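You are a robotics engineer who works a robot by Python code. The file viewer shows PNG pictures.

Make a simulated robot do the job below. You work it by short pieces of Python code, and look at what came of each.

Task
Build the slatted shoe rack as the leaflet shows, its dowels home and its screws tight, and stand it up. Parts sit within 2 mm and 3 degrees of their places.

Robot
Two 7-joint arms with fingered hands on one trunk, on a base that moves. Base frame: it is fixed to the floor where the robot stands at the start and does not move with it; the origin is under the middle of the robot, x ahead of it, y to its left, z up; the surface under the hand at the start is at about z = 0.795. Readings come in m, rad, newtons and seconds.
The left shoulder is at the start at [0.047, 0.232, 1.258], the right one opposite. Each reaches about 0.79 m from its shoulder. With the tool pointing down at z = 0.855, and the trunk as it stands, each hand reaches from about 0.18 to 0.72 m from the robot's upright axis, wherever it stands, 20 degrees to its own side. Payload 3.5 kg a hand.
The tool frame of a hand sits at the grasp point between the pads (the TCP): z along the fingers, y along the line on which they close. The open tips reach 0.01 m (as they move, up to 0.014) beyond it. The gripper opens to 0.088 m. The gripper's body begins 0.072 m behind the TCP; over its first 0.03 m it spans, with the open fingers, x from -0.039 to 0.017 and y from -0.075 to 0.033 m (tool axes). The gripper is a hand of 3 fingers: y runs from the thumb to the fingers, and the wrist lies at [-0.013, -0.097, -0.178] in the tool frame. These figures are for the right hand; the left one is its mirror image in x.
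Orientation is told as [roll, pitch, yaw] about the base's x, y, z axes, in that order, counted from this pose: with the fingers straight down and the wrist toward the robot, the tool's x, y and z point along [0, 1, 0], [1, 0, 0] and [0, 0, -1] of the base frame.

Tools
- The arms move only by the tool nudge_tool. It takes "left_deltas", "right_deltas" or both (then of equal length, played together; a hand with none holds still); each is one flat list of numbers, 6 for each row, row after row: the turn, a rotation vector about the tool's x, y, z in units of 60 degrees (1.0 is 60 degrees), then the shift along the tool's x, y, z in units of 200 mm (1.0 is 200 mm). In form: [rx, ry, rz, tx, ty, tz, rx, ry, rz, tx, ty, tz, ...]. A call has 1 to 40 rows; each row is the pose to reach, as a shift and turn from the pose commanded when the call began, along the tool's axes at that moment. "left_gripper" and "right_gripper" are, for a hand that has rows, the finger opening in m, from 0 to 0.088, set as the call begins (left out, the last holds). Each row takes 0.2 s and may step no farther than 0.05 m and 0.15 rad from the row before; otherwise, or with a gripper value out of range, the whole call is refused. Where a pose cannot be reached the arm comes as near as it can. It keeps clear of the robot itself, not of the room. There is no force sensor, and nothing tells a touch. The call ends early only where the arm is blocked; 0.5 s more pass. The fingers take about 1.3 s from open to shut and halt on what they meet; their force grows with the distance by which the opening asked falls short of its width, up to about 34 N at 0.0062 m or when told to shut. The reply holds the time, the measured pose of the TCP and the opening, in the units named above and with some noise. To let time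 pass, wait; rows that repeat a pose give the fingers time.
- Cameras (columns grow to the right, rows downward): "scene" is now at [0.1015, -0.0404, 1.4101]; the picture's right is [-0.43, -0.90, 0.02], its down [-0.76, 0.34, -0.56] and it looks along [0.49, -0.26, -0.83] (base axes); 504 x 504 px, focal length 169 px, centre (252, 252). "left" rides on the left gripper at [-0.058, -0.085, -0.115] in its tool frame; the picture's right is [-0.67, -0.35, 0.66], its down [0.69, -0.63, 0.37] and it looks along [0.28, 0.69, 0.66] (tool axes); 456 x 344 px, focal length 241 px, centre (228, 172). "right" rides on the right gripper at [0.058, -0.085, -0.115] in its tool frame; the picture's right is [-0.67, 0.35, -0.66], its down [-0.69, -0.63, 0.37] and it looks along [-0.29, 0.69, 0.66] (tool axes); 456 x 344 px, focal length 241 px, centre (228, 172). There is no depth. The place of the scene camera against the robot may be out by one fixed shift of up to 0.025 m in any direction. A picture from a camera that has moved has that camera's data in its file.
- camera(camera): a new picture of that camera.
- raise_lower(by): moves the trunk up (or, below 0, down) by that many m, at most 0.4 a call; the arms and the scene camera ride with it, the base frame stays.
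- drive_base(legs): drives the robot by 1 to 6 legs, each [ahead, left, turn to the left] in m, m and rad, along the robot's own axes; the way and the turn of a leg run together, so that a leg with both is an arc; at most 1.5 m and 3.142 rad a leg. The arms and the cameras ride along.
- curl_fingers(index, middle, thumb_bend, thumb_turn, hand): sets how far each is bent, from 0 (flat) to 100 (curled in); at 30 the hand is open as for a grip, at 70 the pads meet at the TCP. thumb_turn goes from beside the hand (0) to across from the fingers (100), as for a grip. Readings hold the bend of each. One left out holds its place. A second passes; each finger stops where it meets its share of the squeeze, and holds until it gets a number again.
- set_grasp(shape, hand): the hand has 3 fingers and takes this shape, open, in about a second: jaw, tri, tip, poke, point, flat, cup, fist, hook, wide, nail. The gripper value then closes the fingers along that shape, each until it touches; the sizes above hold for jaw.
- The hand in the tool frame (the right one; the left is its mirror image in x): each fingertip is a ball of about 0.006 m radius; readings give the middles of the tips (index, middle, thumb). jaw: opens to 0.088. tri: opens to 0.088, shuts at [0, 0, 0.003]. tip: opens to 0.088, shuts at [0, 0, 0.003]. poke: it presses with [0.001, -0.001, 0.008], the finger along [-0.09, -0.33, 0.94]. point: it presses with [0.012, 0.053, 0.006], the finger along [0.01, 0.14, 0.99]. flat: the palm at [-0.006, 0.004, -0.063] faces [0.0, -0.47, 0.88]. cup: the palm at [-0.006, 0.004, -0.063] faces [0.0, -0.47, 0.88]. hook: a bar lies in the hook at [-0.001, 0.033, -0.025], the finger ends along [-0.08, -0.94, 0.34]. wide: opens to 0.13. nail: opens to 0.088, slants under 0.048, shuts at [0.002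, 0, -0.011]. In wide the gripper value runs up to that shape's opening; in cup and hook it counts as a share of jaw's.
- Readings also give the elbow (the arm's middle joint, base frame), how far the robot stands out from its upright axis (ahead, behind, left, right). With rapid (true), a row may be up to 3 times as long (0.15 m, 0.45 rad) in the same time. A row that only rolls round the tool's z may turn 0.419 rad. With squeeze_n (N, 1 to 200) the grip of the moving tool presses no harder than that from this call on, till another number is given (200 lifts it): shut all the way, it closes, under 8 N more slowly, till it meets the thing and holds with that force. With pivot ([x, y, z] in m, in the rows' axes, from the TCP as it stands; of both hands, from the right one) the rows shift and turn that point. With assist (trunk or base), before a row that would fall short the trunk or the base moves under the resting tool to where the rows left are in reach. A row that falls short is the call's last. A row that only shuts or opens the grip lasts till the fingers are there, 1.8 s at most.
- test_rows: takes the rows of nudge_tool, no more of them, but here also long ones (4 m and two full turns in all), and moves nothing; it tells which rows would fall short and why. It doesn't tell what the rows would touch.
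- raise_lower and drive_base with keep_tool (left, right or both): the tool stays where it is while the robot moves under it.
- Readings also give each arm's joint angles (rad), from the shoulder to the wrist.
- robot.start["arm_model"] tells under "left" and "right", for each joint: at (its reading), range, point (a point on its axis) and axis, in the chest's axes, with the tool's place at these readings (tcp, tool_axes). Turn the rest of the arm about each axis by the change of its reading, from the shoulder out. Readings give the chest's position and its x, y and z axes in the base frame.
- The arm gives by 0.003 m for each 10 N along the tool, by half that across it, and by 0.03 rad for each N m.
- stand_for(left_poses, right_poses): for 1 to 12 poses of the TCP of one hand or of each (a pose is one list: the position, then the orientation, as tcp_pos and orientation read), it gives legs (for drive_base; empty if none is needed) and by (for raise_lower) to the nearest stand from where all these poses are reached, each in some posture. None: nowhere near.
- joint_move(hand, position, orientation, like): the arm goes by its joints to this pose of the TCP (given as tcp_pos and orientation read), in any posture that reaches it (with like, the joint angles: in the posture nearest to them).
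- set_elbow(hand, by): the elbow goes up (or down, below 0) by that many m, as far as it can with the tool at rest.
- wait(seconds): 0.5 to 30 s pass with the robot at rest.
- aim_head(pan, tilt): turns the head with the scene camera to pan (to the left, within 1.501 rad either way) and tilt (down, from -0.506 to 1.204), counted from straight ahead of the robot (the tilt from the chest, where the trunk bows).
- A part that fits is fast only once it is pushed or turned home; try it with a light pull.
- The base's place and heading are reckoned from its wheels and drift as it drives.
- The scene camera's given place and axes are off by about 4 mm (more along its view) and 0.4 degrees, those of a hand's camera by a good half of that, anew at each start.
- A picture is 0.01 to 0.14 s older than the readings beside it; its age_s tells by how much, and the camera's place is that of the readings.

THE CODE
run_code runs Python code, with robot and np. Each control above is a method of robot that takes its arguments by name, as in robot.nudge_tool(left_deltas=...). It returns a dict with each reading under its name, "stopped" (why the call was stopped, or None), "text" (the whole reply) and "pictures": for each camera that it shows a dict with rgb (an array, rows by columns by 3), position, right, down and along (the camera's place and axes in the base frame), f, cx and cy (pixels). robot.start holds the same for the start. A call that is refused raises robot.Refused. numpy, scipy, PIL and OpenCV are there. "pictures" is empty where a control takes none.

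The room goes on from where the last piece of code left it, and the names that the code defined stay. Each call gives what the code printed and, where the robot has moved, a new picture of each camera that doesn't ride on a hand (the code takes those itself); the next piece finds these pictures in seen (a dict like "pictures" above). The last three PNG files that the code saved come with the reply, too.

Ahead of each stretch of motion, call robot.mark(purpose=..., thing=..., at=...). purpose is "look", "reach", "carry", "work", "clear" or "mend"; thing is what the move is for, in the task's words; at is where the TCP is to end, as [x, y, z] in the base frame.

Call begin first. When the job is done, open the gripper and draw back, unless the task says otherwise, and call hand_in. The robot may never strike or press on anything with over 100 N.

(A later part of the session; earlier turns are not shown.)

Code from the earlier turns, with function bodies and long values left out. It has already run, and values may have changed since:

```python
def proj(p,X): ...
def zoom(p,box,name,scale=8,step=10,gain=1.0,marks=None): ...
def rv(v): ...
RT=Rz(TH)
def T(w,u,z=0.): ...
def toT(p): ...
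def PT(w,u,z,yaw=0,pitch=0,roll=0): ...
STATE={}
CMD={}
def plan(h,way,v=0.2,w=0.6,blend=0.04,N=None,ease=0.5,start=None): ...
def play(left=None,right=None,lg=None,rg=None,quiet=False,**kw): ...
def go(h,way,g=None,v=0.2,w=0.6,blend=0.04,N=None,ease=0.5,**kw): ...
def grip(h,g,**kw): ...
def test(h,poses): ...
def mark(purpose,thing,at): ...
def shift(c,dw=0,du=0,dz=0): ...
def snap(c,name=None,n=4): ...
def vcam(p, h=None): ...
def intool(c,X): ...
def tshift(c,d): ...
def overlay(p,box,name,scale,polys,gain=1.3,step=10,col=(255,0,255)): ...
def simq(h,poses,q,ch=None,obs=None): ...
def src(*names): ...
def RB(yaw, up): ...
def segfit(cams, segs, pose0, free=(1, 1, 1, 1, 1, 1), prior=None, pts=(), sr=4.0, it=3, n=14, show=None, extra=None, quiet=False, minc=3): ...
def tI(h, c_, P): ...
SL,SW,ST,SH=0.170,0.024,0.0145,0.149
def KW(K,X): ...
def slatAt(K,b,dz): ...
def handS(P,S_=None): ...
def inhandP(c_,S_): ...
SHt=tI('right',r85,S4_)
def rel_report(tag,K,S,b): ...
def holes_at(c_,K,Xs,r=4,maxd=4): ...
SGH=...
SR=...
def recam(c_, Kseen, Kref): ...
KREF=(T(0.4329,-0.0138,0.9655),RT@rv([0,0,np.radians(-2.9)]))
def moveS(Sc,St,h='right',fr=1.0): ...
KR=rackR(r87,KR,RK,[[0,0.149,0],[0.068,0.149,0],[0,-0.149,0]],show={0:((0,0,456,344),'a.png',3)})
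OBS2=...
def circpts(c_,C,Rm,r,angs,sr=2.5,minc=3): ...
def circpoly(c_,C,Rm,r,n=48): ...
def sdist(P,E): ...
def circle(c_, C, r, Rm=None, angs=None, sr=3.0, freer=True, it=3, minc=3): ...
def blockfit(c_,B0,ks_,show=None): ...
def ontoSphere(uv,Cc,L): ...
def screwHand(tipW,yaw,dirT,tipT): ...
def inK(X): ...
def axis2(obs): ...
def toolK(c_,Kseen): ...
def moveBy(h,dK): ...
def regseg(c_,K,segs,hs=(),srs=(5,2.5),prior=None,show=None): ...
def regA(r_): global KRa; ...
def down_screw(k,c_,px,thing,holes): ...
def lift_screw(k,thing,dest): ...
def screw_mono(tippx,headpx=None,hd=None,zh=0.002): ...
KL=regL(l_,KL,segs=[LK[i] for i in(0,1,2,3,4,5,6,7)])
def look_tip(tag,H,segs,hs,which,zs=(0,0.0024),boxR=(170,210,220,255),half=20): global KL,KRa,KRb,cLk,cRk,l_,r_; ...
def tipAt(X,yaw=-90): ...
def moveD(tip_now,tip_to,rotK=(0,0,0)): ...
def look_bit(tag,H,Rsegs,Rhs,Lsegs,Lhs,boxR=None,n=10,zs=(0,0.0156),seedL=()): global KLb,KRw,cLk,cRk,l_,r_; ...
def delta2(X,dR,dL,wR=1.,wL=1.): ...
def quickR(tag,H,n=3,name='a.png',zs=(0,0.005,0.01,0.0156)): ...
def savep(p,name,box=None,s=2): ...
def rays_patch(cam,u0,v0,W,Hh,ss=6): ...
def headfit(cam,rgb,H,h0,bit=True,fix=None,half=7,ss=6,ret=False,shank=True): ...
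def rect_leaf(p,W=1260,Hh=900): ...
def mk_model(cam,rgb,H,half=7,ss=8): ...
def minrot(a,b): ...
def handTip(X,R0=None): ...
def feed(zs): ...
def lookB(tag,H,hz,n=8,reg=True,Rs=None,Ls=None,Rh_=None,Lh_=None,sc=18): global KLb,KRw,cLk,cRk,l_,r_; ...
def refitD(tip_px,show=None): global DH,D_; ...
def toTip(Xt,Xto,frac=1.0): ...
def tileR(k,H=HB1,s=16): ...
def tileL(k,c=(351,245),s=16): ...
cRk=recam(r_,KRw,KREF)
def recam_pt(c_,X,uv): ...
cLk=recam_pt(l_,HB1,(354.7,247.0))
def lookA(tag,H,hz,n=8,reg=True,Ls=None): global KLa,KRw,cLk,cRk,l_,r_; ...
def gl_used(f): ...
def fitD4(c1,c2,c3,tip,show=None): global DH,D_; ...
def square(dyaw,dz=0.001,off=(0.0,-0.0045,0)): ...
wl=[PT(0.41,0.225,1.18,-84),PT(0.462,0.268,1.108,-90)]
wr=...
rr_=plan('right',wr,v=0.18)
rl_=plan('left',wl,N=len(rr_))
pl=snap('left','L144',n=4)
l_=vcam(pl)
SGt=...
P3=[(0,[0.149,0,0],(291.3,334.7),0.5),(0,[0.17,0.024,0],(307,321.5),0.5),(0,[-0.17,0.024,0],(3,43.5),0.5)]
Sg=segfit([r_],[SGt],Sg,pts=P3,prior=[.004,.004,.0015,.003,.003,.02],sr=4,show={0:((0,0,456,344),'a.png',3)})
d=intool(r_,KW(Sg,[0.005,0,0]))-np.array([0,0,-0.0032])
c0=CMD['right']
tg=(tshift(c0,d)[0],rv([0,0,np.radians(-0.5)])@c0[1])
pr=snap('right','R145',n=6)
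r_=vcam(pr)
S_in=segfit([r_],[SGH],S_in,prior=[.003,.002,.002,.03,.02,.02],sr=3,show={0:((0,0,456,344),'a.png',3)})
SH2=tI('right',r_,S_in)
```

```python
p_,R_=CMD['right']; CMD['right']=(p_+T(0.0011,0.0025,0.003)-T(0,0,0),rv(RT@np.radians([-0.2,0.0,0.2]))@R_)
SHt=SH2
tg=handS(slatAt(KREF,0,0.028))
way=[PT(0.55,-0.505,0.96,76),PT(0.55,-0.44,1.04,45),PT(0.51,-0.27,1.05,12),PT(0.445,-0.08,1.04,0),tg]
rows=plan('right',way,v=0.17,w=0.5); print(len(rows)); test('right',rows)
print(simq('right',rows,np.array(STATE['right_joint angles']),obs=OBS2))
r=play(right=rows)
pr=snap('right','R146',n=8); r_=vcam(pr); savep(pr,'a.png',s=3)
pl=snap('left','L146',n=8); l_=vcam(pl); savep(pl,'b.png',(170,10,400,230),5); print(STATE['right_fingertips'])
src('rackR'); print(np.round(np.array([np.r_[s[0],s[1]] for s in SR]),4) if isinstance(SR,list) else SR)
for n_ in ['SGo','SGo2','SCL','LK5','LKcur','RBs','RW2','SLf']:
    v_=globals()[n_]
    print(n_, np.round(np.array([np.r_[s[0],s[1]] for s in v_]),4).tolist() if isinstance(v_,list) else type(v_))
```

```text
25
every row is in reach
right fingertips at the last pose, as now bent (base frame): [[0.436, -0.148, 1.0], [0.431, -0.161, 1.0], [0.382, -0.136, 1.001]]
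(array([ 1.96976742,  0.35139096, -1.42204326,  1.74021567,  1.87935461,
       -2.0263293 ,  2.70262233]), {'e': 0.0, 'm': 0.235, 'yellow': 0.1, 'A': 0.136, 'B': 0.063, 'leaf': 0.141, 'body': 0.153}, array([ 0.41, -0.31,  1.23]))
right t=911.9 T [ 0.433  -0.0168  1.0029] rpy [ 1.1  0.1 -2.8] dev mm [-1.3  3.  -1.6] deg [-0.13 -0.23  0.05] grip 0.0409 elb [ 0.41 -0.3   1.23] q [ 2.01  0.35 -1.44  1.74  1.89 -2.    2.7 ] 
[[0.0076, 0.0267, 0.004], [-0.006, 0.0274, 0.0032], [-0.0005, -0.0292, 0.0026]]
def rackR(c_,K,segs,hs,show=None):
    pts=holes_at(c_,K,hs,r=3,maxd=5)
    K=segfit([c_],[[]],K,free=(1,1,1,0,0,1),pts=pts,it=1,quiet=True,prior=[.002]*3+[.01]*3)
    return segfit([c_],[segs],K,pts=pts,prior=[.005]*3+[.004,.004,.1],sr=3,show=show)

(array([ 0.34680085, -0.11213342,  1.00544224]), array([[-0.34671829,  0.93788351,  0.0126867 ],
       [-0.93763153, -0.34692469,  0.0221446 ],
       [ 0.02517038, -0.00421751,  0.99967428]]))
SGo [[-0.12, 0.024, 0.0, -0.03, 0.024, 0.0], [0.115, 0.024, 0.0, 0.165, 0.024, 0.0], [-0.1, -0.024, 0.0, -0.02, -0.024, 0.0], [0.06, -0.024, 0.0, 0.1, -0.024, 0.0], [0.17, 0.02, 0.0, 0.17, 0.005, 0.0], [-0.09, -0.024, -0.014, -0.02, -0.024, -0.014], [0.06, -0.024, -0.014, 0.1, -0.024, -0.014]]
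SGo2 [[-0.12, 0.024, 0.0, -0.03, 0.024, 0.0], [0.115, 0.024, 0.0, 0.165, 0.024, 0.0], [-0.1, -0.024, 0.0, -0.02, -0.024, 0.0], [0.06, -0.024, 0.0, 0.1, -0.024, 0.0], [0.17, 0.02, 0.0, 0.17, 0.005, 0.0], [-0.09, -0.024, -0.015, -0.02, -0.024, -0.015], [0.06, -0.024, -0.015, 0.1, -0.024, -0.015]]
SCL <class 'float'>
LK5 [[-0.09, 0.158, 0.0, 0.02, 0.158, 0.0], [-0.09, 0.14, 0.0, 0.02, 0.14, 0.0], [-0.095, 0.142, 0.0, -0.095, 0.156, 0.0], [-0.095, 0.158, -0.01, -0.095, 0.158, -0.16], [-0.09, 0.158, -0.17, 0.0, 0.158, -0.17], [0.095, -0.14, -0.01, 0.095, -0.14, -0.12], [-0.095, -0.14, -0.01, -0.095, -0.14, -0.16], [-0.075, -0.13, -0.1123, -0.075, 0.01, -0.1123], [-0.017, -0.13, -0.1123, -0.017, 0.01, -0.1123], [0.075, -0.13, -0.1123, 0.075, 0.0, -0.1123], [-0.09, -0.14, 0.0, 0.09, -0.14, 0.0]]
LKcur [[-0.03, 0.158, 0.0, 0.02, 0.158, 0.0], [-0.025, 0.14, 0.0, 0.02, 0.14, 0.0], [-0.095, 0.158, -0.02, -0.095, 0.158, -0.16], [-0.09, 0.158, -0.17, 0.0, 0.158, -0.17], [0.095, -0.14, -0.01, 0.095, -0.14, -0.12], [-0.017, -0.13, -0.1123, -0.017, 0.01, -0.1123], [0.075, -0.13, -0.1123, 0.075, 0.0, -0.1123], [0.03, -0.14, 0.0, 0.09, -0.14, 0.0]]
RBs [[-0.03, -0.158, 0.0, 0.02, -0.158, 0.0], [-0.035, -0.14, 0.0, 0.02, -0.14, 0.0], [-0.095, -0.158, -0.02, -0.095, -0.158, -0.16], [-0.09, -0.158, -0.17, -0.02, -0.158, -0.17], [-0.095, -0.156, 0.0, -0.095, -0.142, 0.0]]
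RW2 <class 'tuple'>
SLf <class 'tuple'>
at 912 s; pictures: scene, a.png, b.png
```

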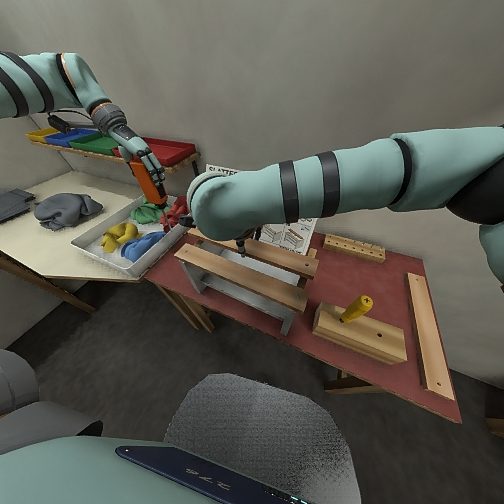

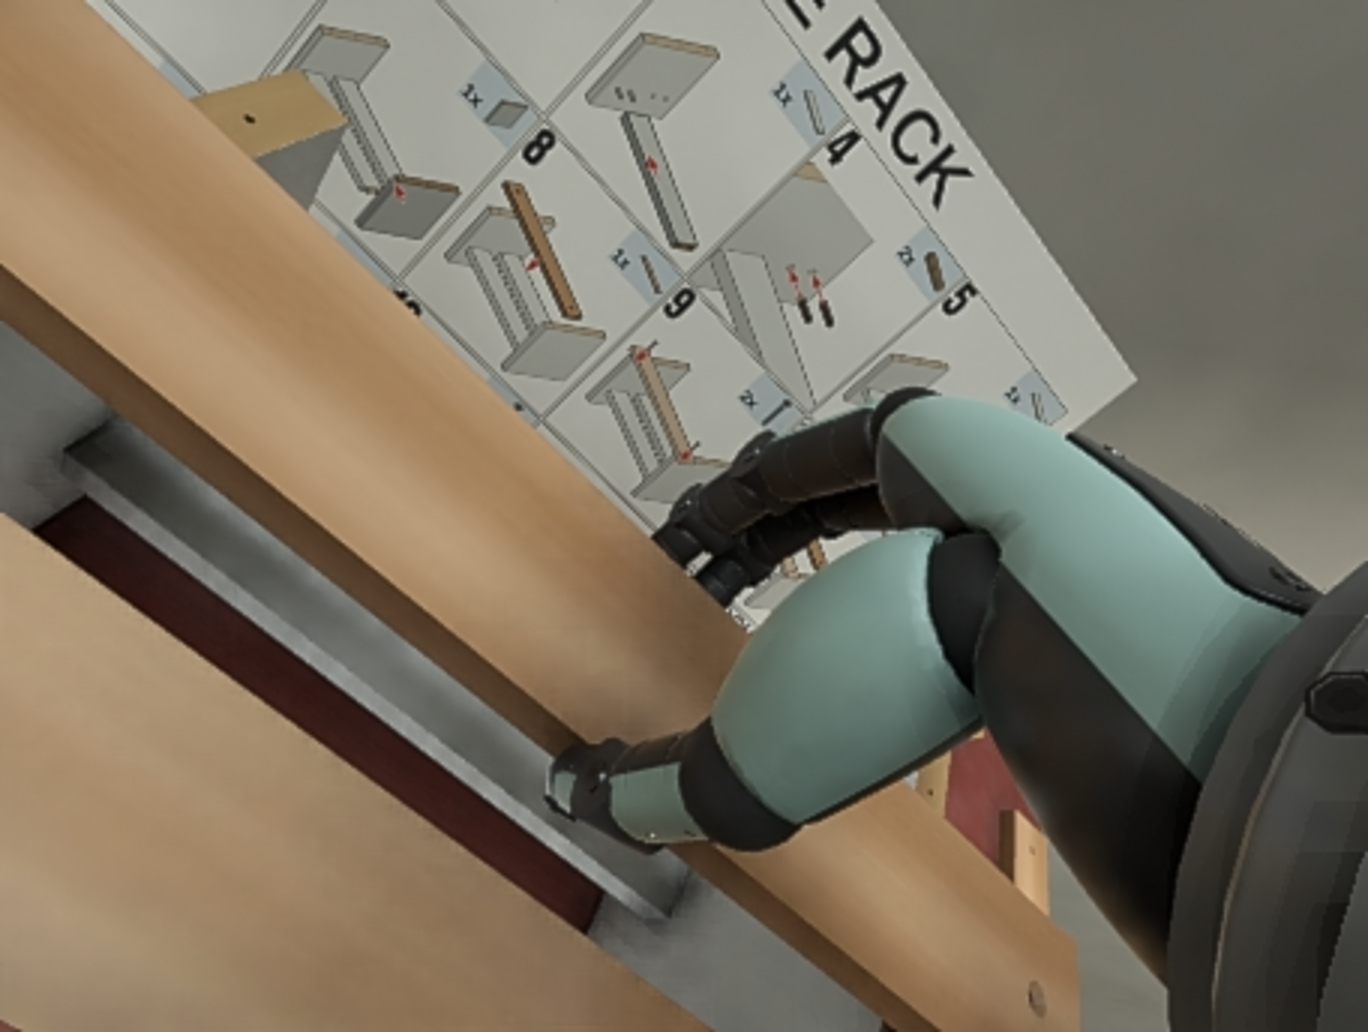

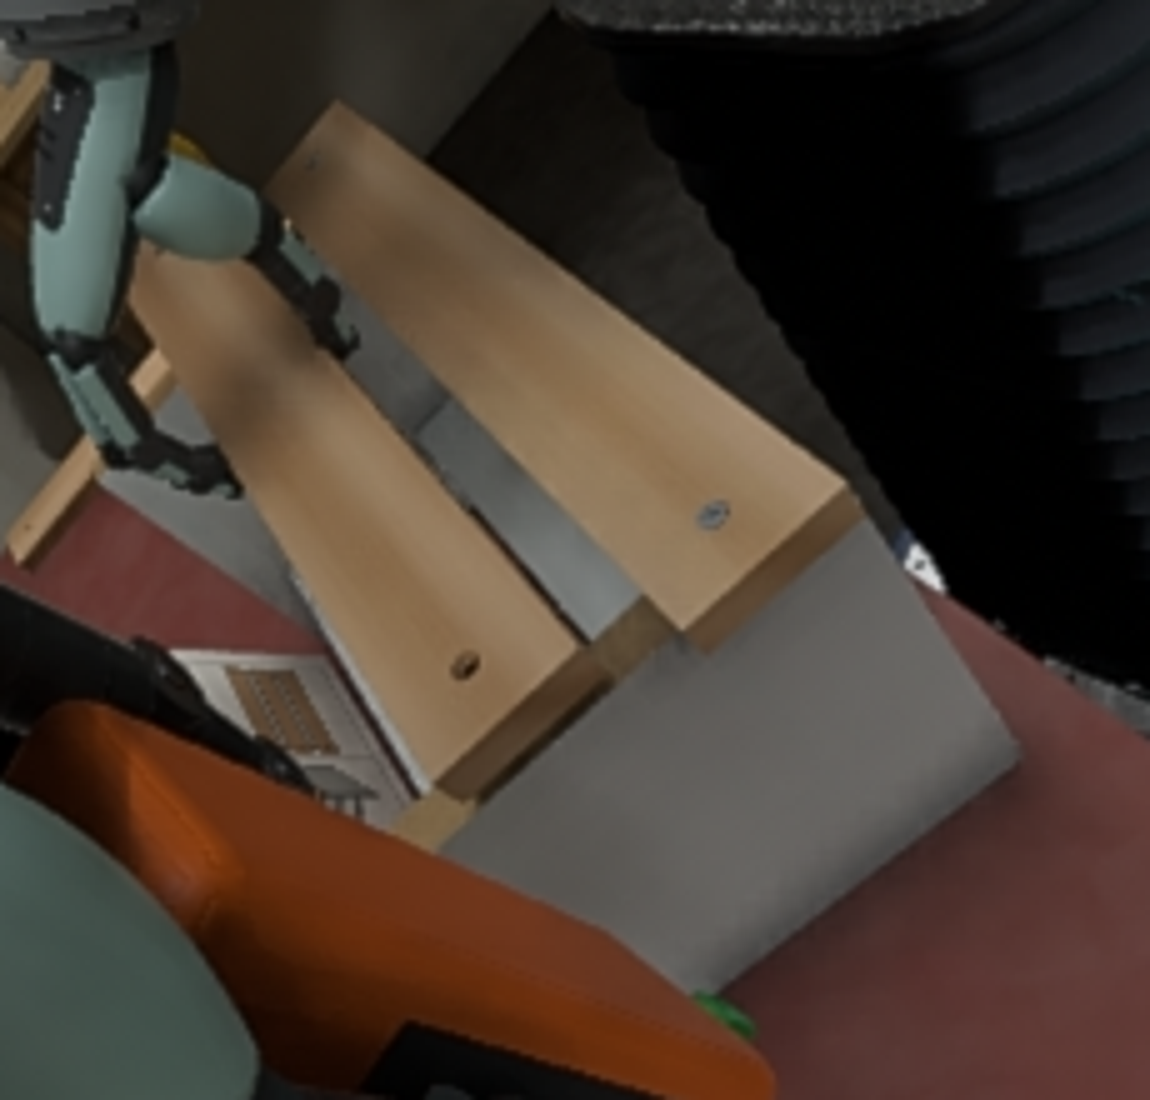

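```python
def boxe(x0,x1,y0,y1,z0,z1):
    E=[]
    for y in(y0,y1):
        for z in(z0,z1): E.append(([x0,y,z],[x1,y,z]))
    for x in(x0,x1):
        for z in(z0,z1): E.append(([x,y0,z],[x,y1,z]))
    for x in(x0,x1):
        for y in(y0,y1): E.append(([x,y,z0],[x,y,z1]))
    return E
WIRE=boxe(-0.095,0.095,0.14,0.158,-0.17,0)+boxe(-0.095,0.095,-0.158,-0.14,-0.17,0)+boxe(-0.075,-0.017,-0.14,0.14,-0.1303,-0.1123)+boxe(0.017,0.075,-0.14,0.14,-0.1303,-0.1123)+boxe(-0.092,-0.044,-0.17,0.17,0,0.014)
def wire(c_,K,box,name,s,E=None):
    L=[]
    for a_,b_ in (E or WIRE):
        X=np.array([KW(K,np.array(a_)*(1-t)+np.array(b_)*t) for t in np.linspace(0,1,12)]); zz=(X-np.array(c_['position']))@np.array(c_['along'])
        X=X[zz>0.03]
        if len(X)>1: L.append(proj(c_,X[[0,-1]]))
    overlay(c_,box,name,s,L,step=20)
wire(r_,KREF,(0,0,456,344),'a.png',3); wire(l_,KREF,(170,10,400,230),'b.png',5)
```

```text
at 912 s; pictures: a.png, b.png
```

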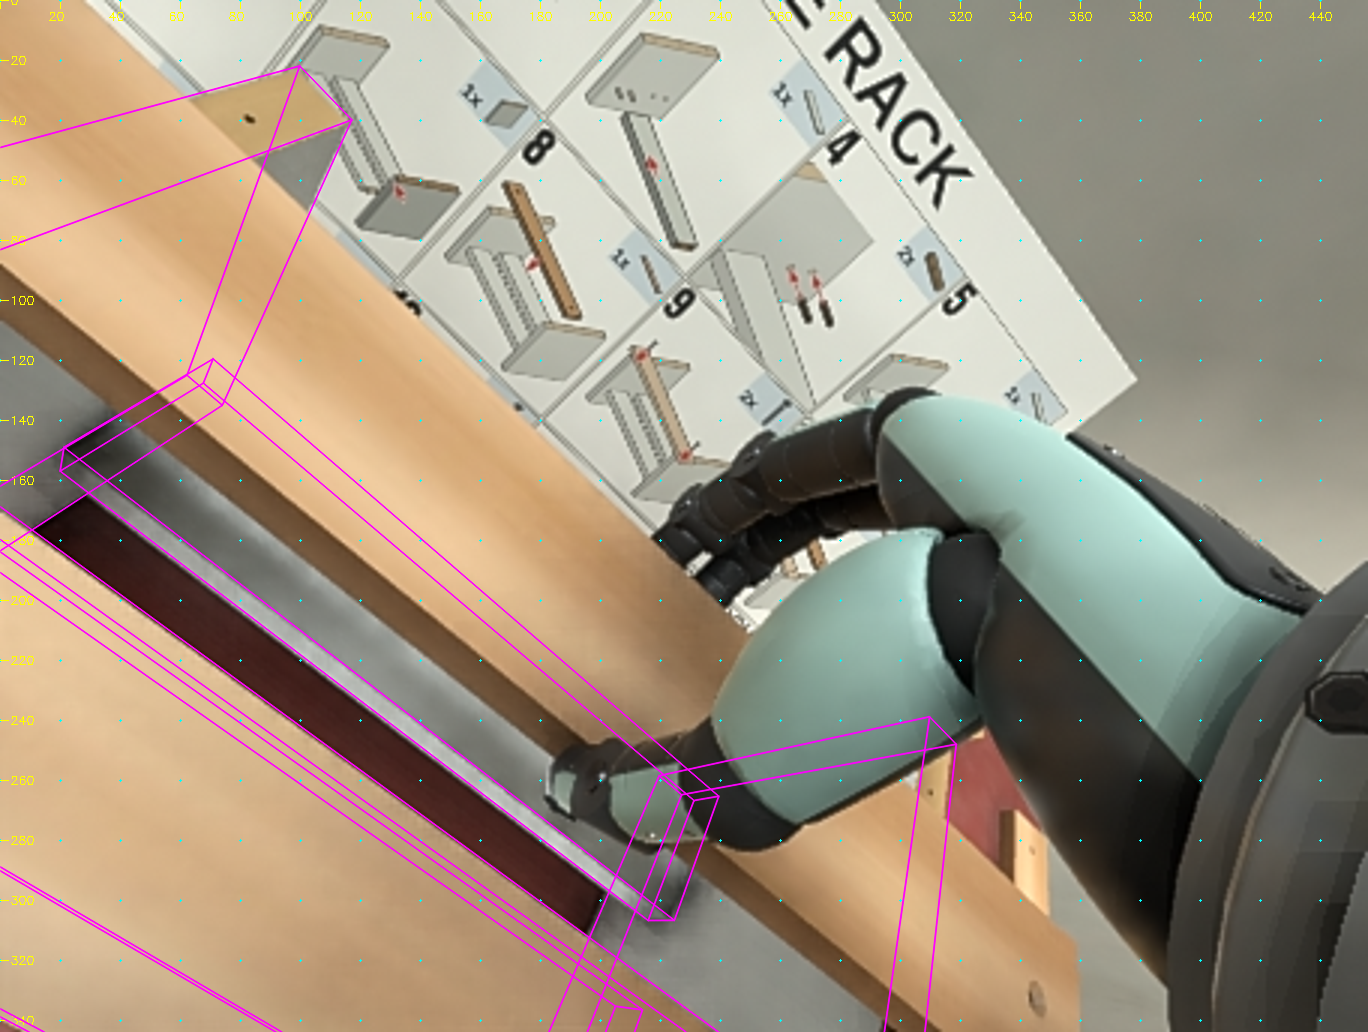

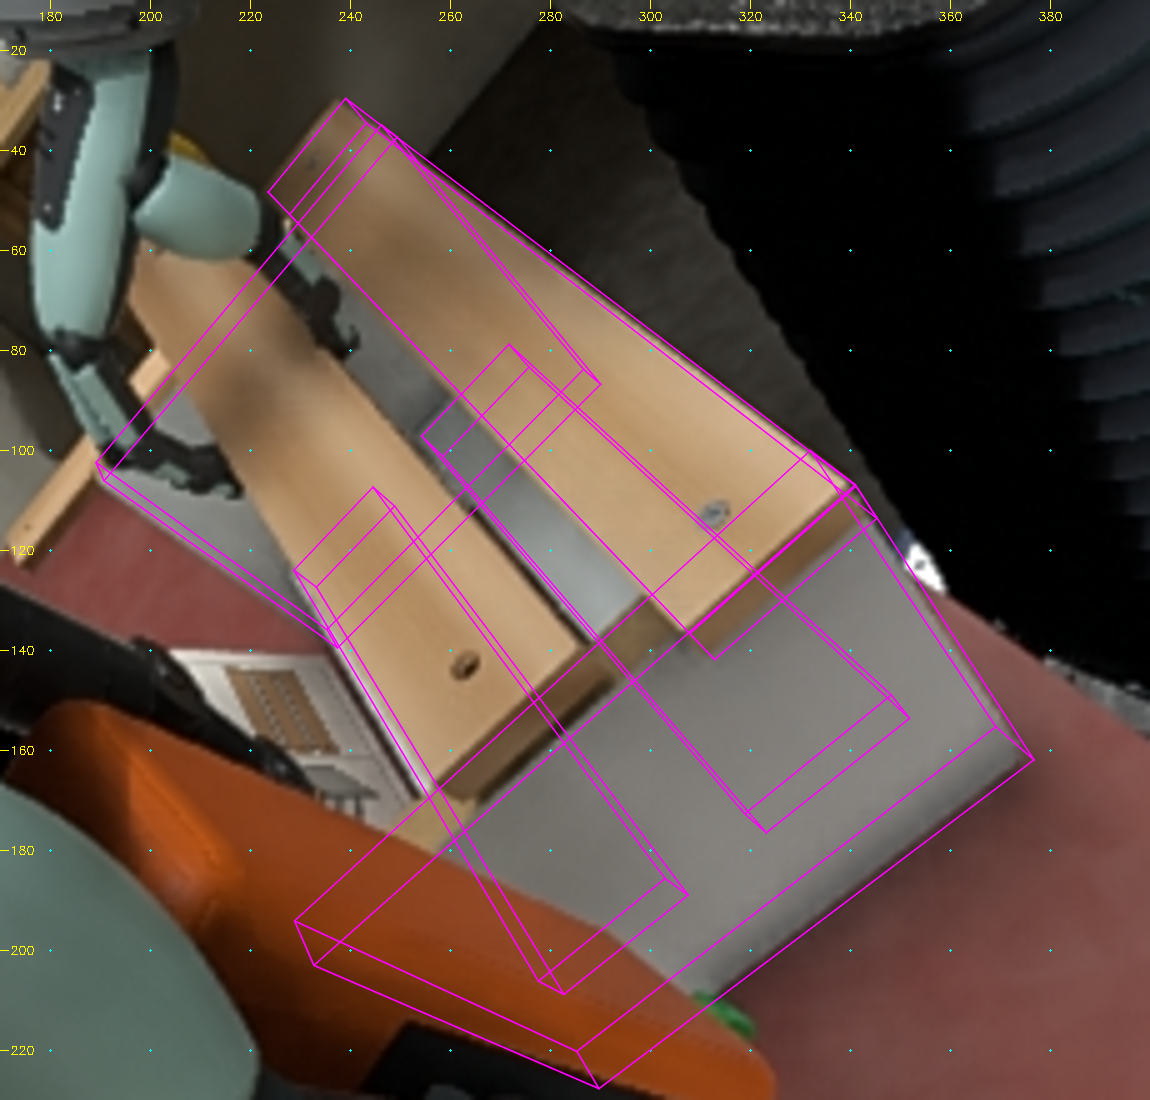

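```python
RM=[([0.055,0.158,0],[0.09,0.158,0],8),([0.062,0.14,0],[0.09,0.14,0],8),([0.095,0.143,0],[0.095,0.155,0],5),([0.095,0.14,-0.005],[0.095,0.14,-0.035],6),([-0.044,0.07,0.014],[-0.044,-0.04,0.014]),([0.017,0.11,-0.1303],[0.017,-0.10,-0.1303]),([0.062,-0.158,0],[0.085,-0.158,0],5)]
RMh=[[0.068,0.149,0],[0.068,-0.149,0]]
LM=[([-0.092,-0.15,0.014],[-0.092,0.16,0.014]),([-0.044,-0.04,0.014],[-0.044,0.13,0.014]),([-0.088,0.17,0.014],[-0.048,0.17,0.014],8),([-0.095,0.158,-0.02],[-0.095,0.158,-0.16]),([-0.09,0.158,-0.17],[0.0,0.158,-0.17]),([0.095,-0.14,-0.02],[0.095,-0.14,-0.11],8),([-0.088,0.17,0.0],[-0.05,0.17,0.0],6)]
SGl=[([-0.16,-0.024,0],[-0.04,-0.024,0]),([-0.15,0.024,0],[-0.04,0.024,0]),([0.04,0.024,0],[0.11,0.024,0],6),([-0.17,-0.02,0],[-0.17,0.02,0],8)]
SGr=[s_ for s_ in SGH]
def meas_slat2(tag,b,RM,RMh,LM,SGr,SGl,seed,n=8,boxL=(170,10,400,230),free=(1,1,1,1,1,1),reuse=False):
    global KR,KL,cRk,cLk,r_,l_
    if not reuse: pr=snap('right','R'+tag,n=n); pl=snap('left','L'+tag,n=n); r_=vcam(pr); l_=vcam(pl)
    K=segfit([r_],[RM],KR,prior=[.003]*3+[.004]*3,sr=4,quiet=True,it=2)
    KR=segfit([r_],[RM],K,pts=holes_at(r_,K,RMh,r=3,maxd=2),prior=[.003]*3+[.004]*3,sr=2.5)
    K=segfit([l_],[LM],KL,prior=[.002]*3+[.003]*3,sr=3.5,quiet=True,it=2)
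    KL=segfit([l_],[LM],K,prior=[.002]*3+[.003]*3,sr=2.5)
    cRk=recam(r_,KR,KREF); cLk=recam(l_,KL,KREF)
    if seed is None:
        S=inhandP(r_,SHt); M=KREF[1]@KR[1].T; S=(KREF[0]+M@(S[0]-KR[0]),M@S[1])
        S=segfit([cRk],[SGr],S,prior=[.002]*3+[.02]*3,sr=5,quiet=True,it=2)
    else: S=seed
    S=segfit([cRk,cLk],[SGr,SGl],S,free=free,prior=[.004]*3+[.02]*3,sr=4,quiet=True,it=2)
    S=segfit([cRk,cLk],[SGr,SGl],S,free=free,prior=[.004]*3+[.02]*3,sr=2.5)
    pk=lambda c_,P,G:[proj(c_,[KW(P,s_[0]),KW(P,s_[1])]) for s_ in G]
    overlay(cRk,(0,0,456,344),'a.png',3,pk(cRk,KREF,RM)+pk(cRk,S,SGr),step=50); overlay(cLk,boxL,'b.png',5,pk(cLk,KREF,LM)+pk(cLk,S,SGl),step=50)
    print('holes px L',proj(cLk,KW(S,[-SH,0,0])).round(1),'R',proj(cRk,KW(S,[SH,0,0])).round(1))
    return S,rel_report('joint',KREF,S,b)
KR=KREF; KL=KREF
Sc,off=meas_slat2('146',0,RM,RMh,LM,SGr,SGl,None,reuse=True)
```

```text
fit T [ 0.4328 -0.0141  0.9645] d mm [0. 0. 0.] deg [-0.02  0.01  0.01] sd [0.06 0.22 0.14 0.08 0.03 0.06] | 0:7 0.01/0.43 0:8 0.25/0.11 0:5 0.41/0.57 0:6 0.19/0.08 0:14 0.01/0.06 0:14 -0.02/0.04 0:5 -0.01/0.17 | pts [[0.3, 0.1]]
fit T [ 0.4346 -0.0145  0.9679] d mm [0.  0.1 0.1] deg [-0.03 -0.02  0.  ] sd [0.1  0.4  0.65 0.07 0.07 0.04] | 0:14 -0.01/0.09 0:14 0.02/0.08 0:8 -0.08/0.00 0:14 0.08/0.27 0:14 -0.01/0.04 0:8 0.01/0.05 0:6 0.12/0.05 | pts []
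fit T [ 0.4317 -0.0096  1.0068] d mm [ 0.1  0.4 -0.4] deg [-0.2   0.9  -0.05] sd [0.11 0.35 0.25 0.05 0.27 0.04] | 0:14 -1.49/1.21 0:6 0.45/0.13 0:14 0.08/0.09 0:5 -0.34/0.04 0:5 -0.24/0.32 0:8 0.27/0.08 0:5 -0.04/0.04 1:14 -0.05/0.20 1:14 -1.33/0.66 1:6 0.05/0.56 1:8 -0.05/0.15 | pts []
holes px L [263.1 143.1] R [345.3 332.7]
joint A hole off (w,u,z) mm [-1.43  3.93 25.64] B [-0.73  3.95 28.96] roll deg -1.21
at 912 s; pictures: a.png, b.png
```

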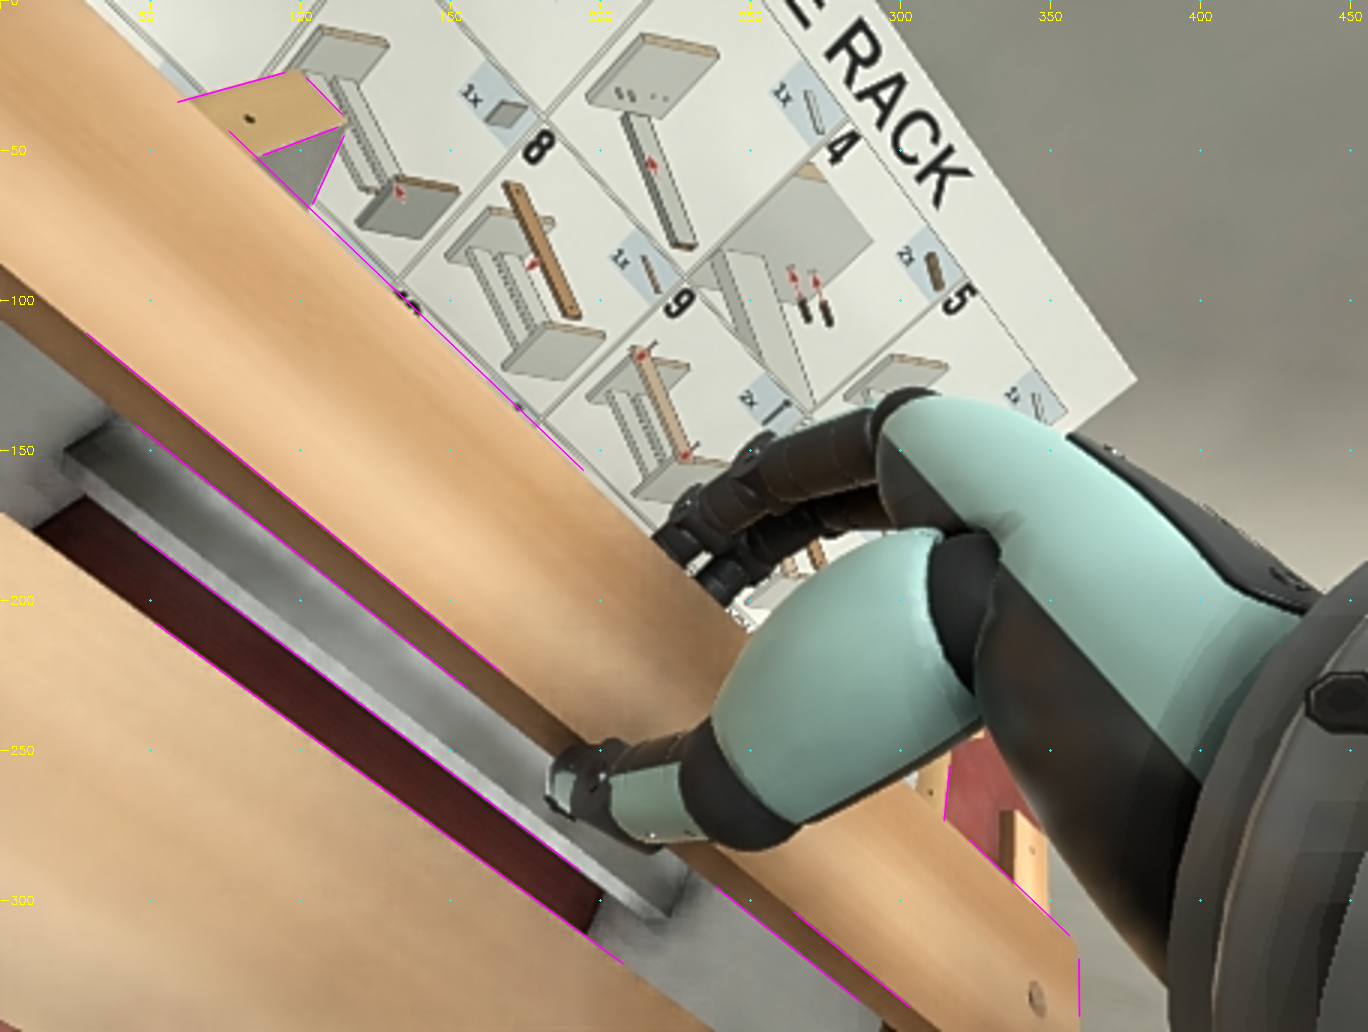

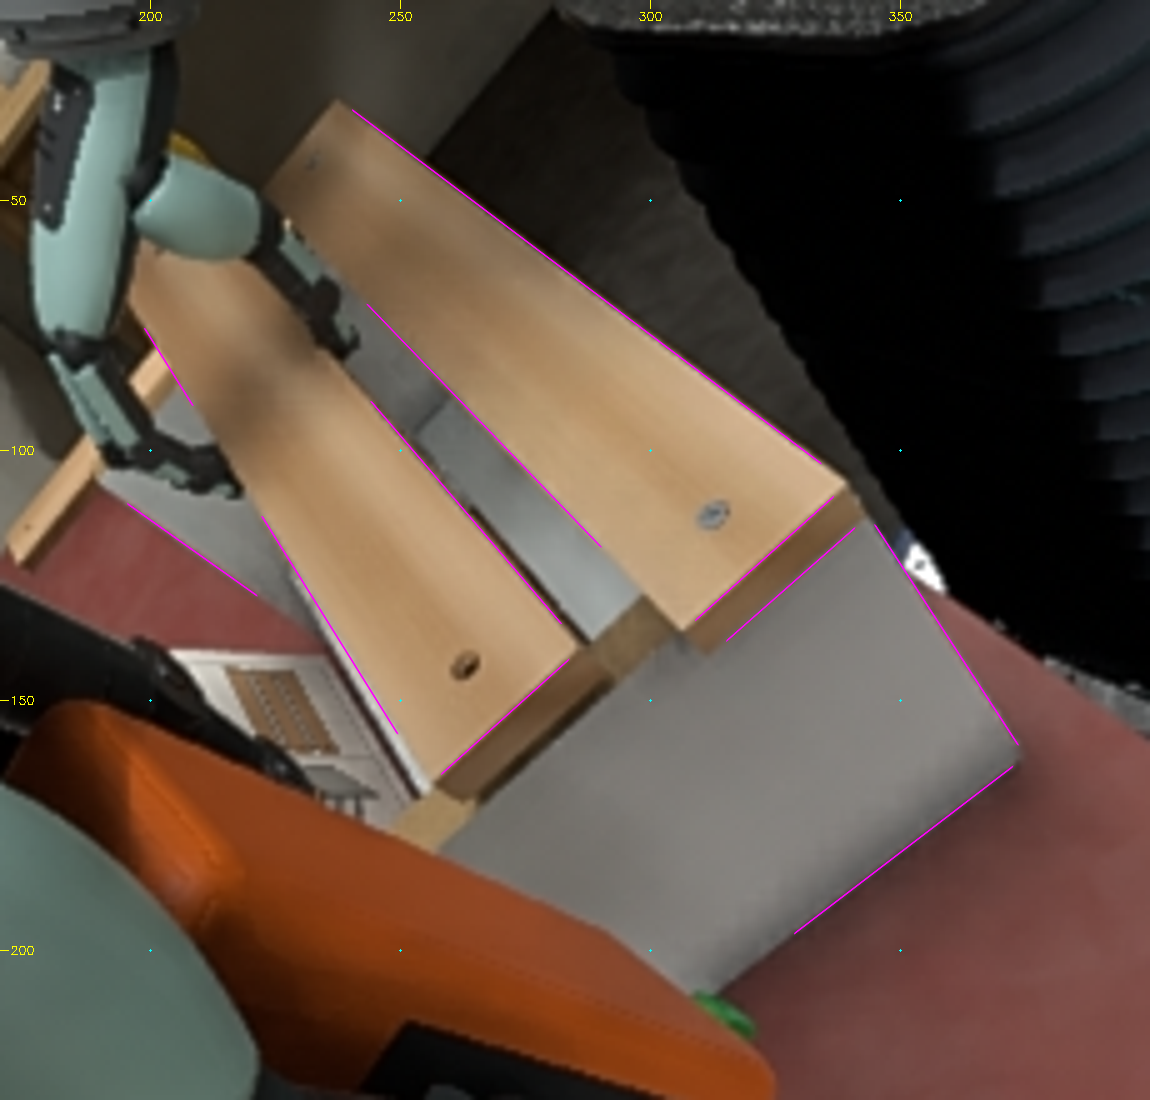

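```python
def woodpic(c_):
    q=dict(c_); a_=np.asarray(c_['rgb'],float); g=np.clip((a_[...,0]-a_[...,2])*2.5+20,0,255); q['rgb']=np.repeat(g[...,None],3,2); return q
SGr_f=[([-0.11,0.024,0],[-0.03,0.024,0])]; SGr_n=SGH[1:]
SGl_f=[([-0.16,0.024,0],[-0.04,0.024,0])]; SGl_n=[SGl[0],SGl[2],SGl[3]]
def meas_slat2(tag,b,RM,RMh,LM,G,seed,n=8,boxL=(170,10,400,230),free=(1,1,1,1,1,1),reuse=False):
    global KR,KL,cRk,cLk,r_,l_
    if not reuse: pr=snap('right','R'+tag,n=n); pl=snap('left','L'+tag,n=n); r_=vcam(pr); l_=vcam(pl)
    K=segfit([r_],[RM],KR,prior=[.003]*3+[.004]*3,sr=4,quiet=True,it=2)
    KR=segfit([r_],[RM],K,pts=holes_at(r_,K,RMh,r=3,maxd=2),prior=[.003]*3+[.004]*3,sr=2.5)
    K=segfit([l_],[LM],KL,prior=[.002]*3+[.003]*3,sr=3.5,quiet=True,it=2)
    KL=segfit([l_],[LM],K,prior=[.002]*3+[.003]*3,sr=2.5)
    cRk=recam(r_,KR,KREF); cLk=recam(l_,KL,KREF); cams=[cRk,woodpic(cRk),cLk,woodpic(cLk)]
    if seed is None:
        S=inhandP(r_,SHt); M=KREF[1]@KR[1].T; S=(KREF[0]+M@(S[0]-KR[0]),M@S[1])
        S=segfit(cams[:2],G[:2],S,prior=[.002]*3+[.02]*3,sr=5,quiet=True,it=2)
    else: S=seed
    S=segfit(cams,G,S,free=free,prior=[.004]*3+[.02]*3,sr=4,quiet=True,it=2)
    S=segfit(cams,G,S,free=free,prior=[.004]*3+[.02]*3,sr=2.5)
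    pk=lambda c_,P,G_:[proj(c_,[KW(P,s_[0]),KW(P,s_[1])]) for s_ in G_]
    overlay(cRk,(0,0,456,344),'a.png',3,pk(cRk,KREF,RM)+pk(cRk,S,G[0]+G[1]),step=50); overlay(cLk,boxL,'b.png',5,pk(cLk,KREF,LM)+pk(cLk,S,G[2]+G[3]),step=50)
    print('holes px L',proj(cLk,KW(S,[-SH,0,0])).round(1),'R',proj(cRk,KW(S,[SH,0,0])).round(1))
    return S,rel_report('joint',KREF,S,b)
GS=[SGr_n,SGr_f,SGl_n,SGl_f]
Sc,off=meas_slat2('146',0,RM,RMh,LM,GS,None,reuse=True)
import os; os.remove('a.png'); os.remove('b.png')
```

```text
fit T [ 0.4328 -0.0141  0.9645] d mm [ 0.   0.1 -0. ] deg [-0.03 -0.   -0.01] sd [0.06 0.22 0.14 0.08 0.04 0.06] | 0:7 -0.00/0.43 0:8 0.25/0.11 0:5 0.38/0.57 0:6 0.17/0.09 0:14 -0.00/0.04 0:14 0.01/0.06 0:5 -0.01/0.18 | pts [[0.3, 0.1]]
fit T [ 0.4346 -0.0144  0.9679] d mm [-0.  -0.  -0.1] deg [0.01 0.   0.  ] sd [0.1  0.4  0.65 0.07 0.07 0.04] | 0:14 -0.00/0.08 0:14 0.01/0.08 0:8 -0.07/0.00 0:14 0.04/0.47 0:14 -0.01/0.04 0:8 0.00/0.04 0:6 0.13/0.05 | pts []
fit T [ 0.4319 -0.0105  1.0062] d mm [-0.  0. -0.] deg [-0.01 -0.   -0.01] sd [0.09 0.23 0.16 0.04 0.15 0.03] | 0:6 0.05/0.16 0:14 -0.01/0.06 0:5 0.08/0.06 0:5 -0.10/0.23 0:8 -0.20/0.05 0:5 -0.11/0.04 1:14 0.10/0.13 2:14 0.01/0.18 2:6 0.09/0.60 2:8 -0.05/0.04 3:14 0.16/0.15 | pts []
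holes px L [263.2 143.1] R [345.7 332.8]
joint A hole off (w,u,z) mm [-1.62  3.   24.65] B [-0.69  3.03 28.75] roll deg -0.10
at 912 s; pictures: none, as the robot has not moved
```

```python
St=slatAt(KREF,0,0.003); tg=moveS(Sc,St); mid=moveS(Sc,slatAt(KREF,0,0.012))
mark('carry','middle slat',tg[0])
go('right',[mid,tg],v=0.04,blend=0.005); print(STATE['right_fingertips'])
Sc,off=meas_slat2('147',0,RM,RMh,LM,GS,St)
```

```text
right t=914.3 T [ 0.435  -0.0229  0.9808] rpy [ 1.9  0.2 -2.7] dev mm [-0.3  0.1  0.1] deg [-0.06 -0.27  0.34] grip 0.041 elb [ 0.42 -0.31  1.22] q [ 1.95  0.35 -1.46  1.78  1.82 -1.99  2.73] 
[[0.0076, 0.0267, 0.004], [-0.006, 0.0274, 0.0032], [-0.0005, -0.0292, 0.0026]]
fit T [ 0.4338 -0.0149  0.9662] d mm [ 0.   0.1 -0.1] deg [ 0.01 -0.01 -0.03] sd [0.06 0.21 0.13 0.07 0.03 0.06] | 0:8 0.11/0.07 0:3 0.20/0.46 0:6 0.20/0.09 0:14 -0.01/0.08 0:14 -0.02/0.06 0:5 0.12/0.63 | pts [[0.1, 0.1], [0.2, -0.5]]
fit T [ 0.4348 -0.0141  0.9683] d mm [0.  0.1 0.1] deg [-0.01  0.01 -0.  ] sd [0.11 0.41 0.67 0.07 0.07 0.05] | 0:14 0.00/0.11 0:14 0.10/0.08 0:8 -0.11/0.05 0:14 0.06/0.46 0:14 0.00/0.03 0:8 -0.09/0.07 0:6 0.09/0.06 | pts []
fit T [ 0.433  -0.0158  0.9825] d mm [-0.  0.  0.] deg [ 0.    0.05 -0.  ] sd [0.08 0.23 0.16 0.03 0.15 0.03] | 0:6 0.06/0.11 0:14 0.00/0.03 0:5 0.00/0.04 0:5 0.03/0.15 0:8 -0.10/0.03 0:5 -0.10/0.00 1:14 0.05/0.35 2:14 -0.00/0.13 2:6 0.30/0.07 2:8 0.00/0.05 3:14 0.10/0.11 | pts []
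holes px L [270.  148.9] R [346.1 332.8]
joint A hole off (w,u,z) mm [-0.24 -1.99  2.76] B [ 0.69 -1.98  3.2 ] roll deg -0.05
at 914 s; pictures: scene, a.png, b.png
```

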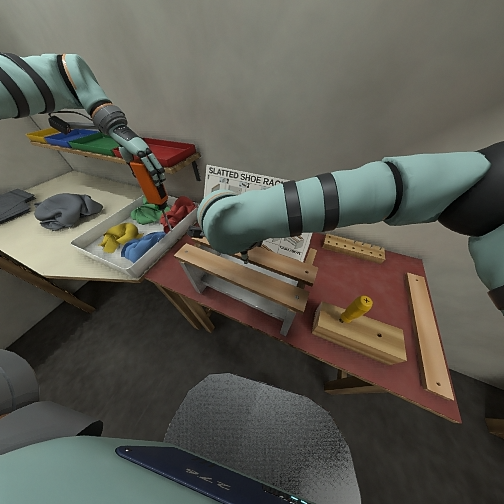

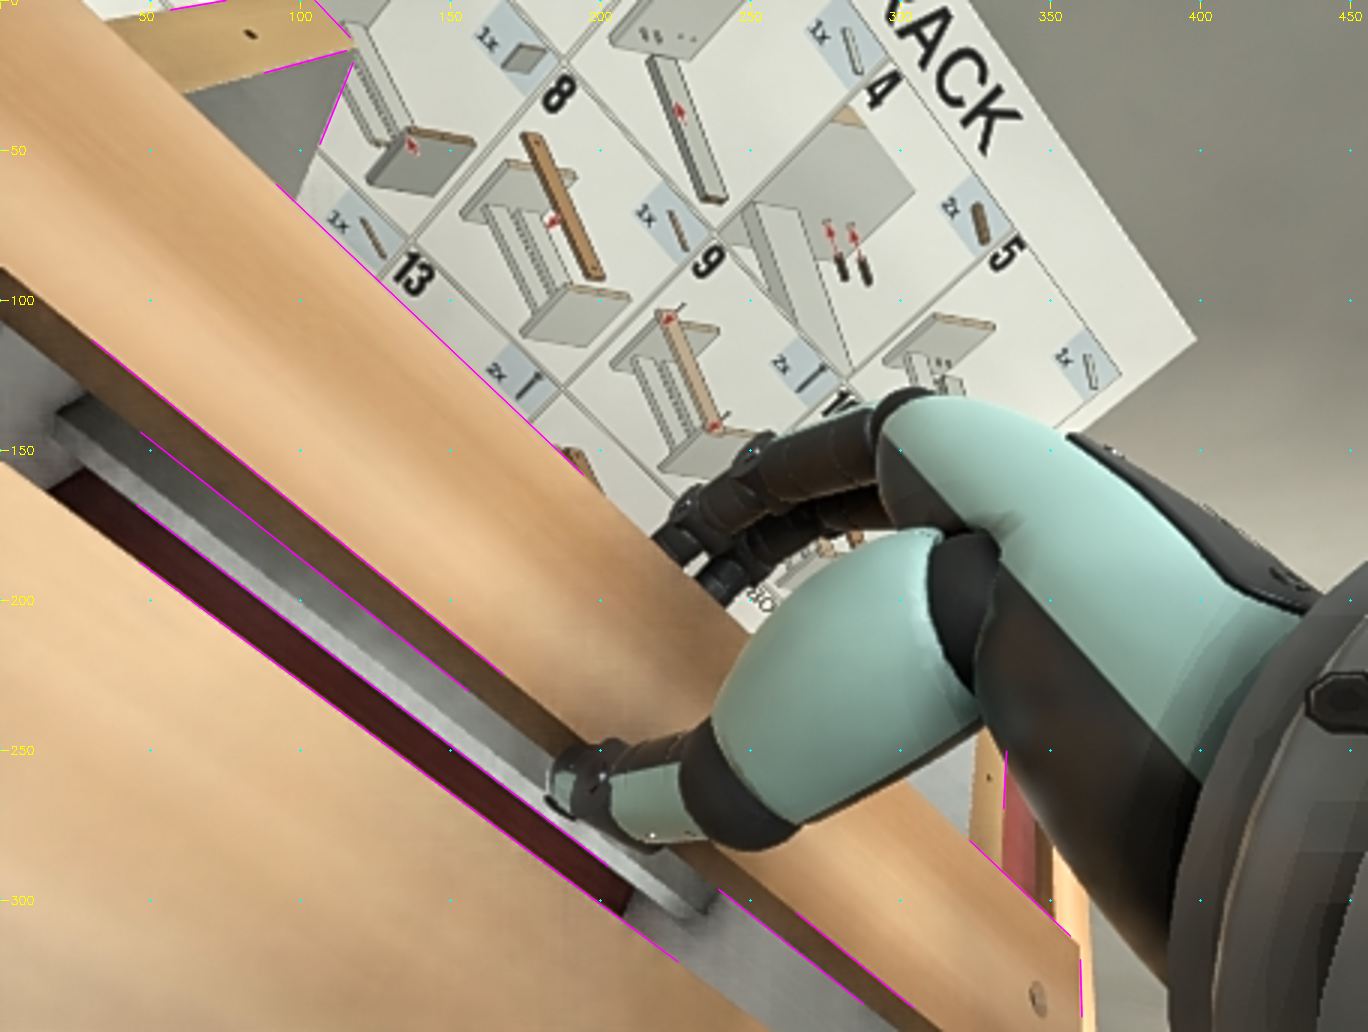

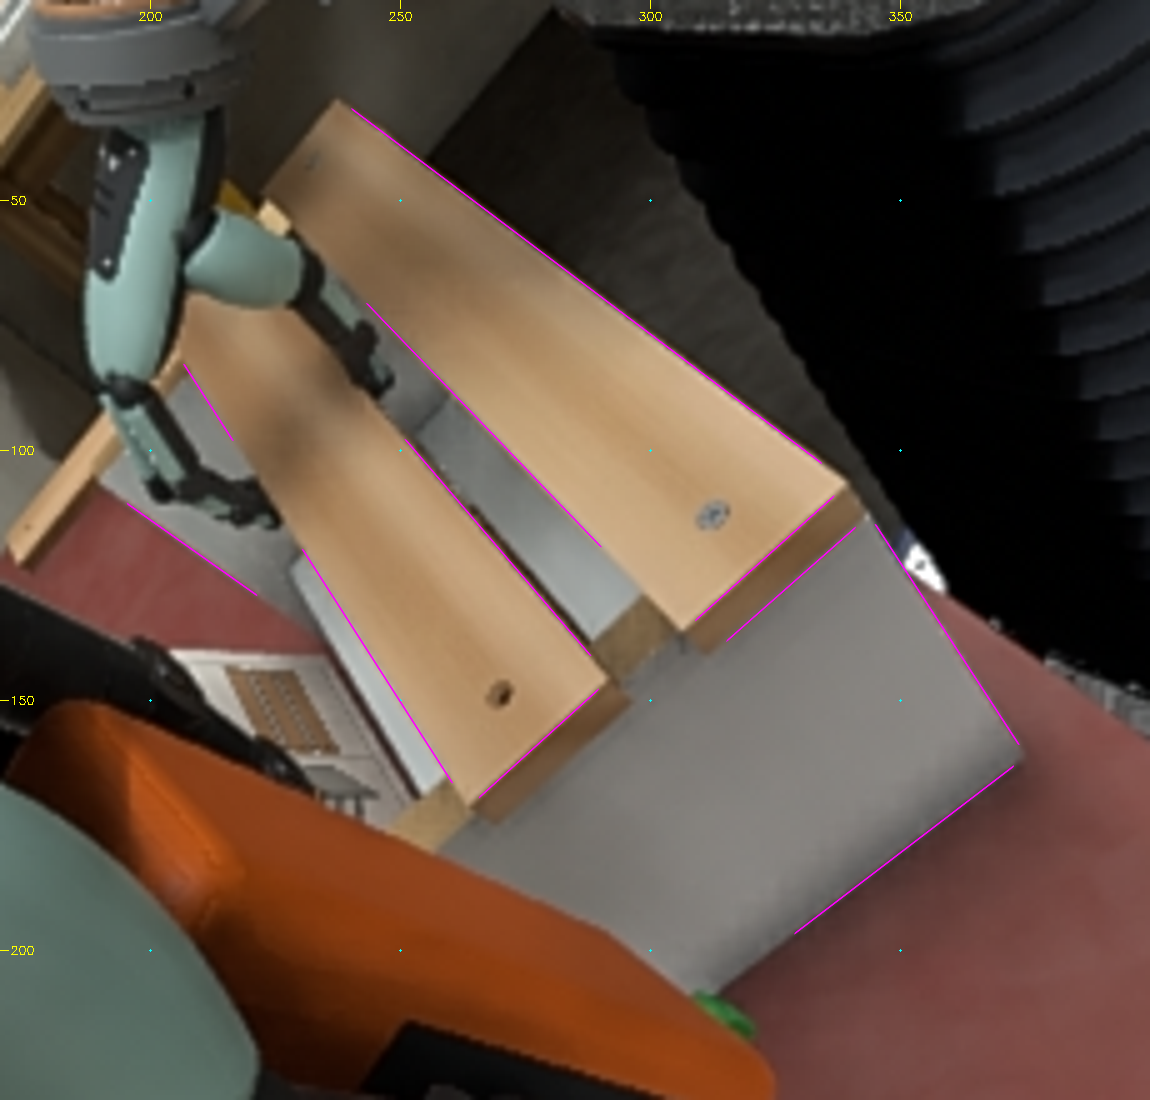

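```python
St=slatAt(KREF,0,0.0009); tg=moveS(Sc,St); mid=moveS(Sc,slatAt(KREF,0,0.002))
go('right',[mid,tg],N=3,blend=0.001); print(STATE['right_fingertips'])
RM2=RM[1:]
Sc,off=meas_slat2('148',0,RM2,RMh,LM,GS,St); os.remove('a.png')
```

```text
right t=915.1 T [ 0.4346 -0.022   0.9787] rpy [ 1.9  0.5 -3.4] dev mm [-0.5 -0.9  0.1] deg [-0.19  0.03 -0.17] grip 0.041 elb [ 0.42 -0.31  1.22] q [ 1.94  0.35 -1.46  1.77  1.82 -1.98  2.74] 
[[0.0076, 0.0267, 0.004], [-0.006, 0.0274, 0.0032], [-0.0005, -0.0292, 0.0026]]
fit T [ 0.4337 -0.0154  0.9654] d mm [-0.  0.  0.] deg [-0.01  0.01 -0.  ] sd [0.06 0.2  0.12 0.07 0.03 0.06] | 0:8 0.11/0.04 0:3 0.08/0.40 0:6 0.09/0.04 0:14 -0.01/0.06 0:14 -0.00/0.04 0:4 0.11/0.64 | pts [[0.1, 0.1], [0.0, -0.4]]
fit T [ 0.4348 -0.0141  0.9684] d mm [0. 0. 0.] deg [ 0.   -0.01 -0.  ] sd [0.11 0.4  0.65 0.07 0.07 0.04] | 0:14 -0.00/0.06 0:14 -0.00/0.34 0:8 -0.09/0.05 0:14 0.09/0.46 0:14 0.01/0.04 0:8 -0.02/0.05 0:6 0.11/0.09 | pts []
fit T [ 0.4328 -0.0146  0.9811] d mm [-0.  0.  0.] deg [ 0.    0.02 -0.  ] sd [0.09 0.23 0.16 0.04 0.15 0.03] | 0:6 0.05/0.12 0:14 0.01/0.05 0:5 0.00/0.04 0:5 -0.10/0.19 0:8 -0.10/0.06 0:5 -0.10/0.06 1:14 0.01/0.31 2:14 -0.00/0.20 2:6 0.25/0.05 2:8 0.01/0.03 3:14 0.10/0.09 | pts []
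holes px L [270.5 150.3] R [346.5 332.9]
joint A hole off (w,u,z) mm [ 0.64 -0.8   1.36] B [-0.84 -0.8   1.74] roll deg 0.25
at 915 s; pictures: scene, b.png
```

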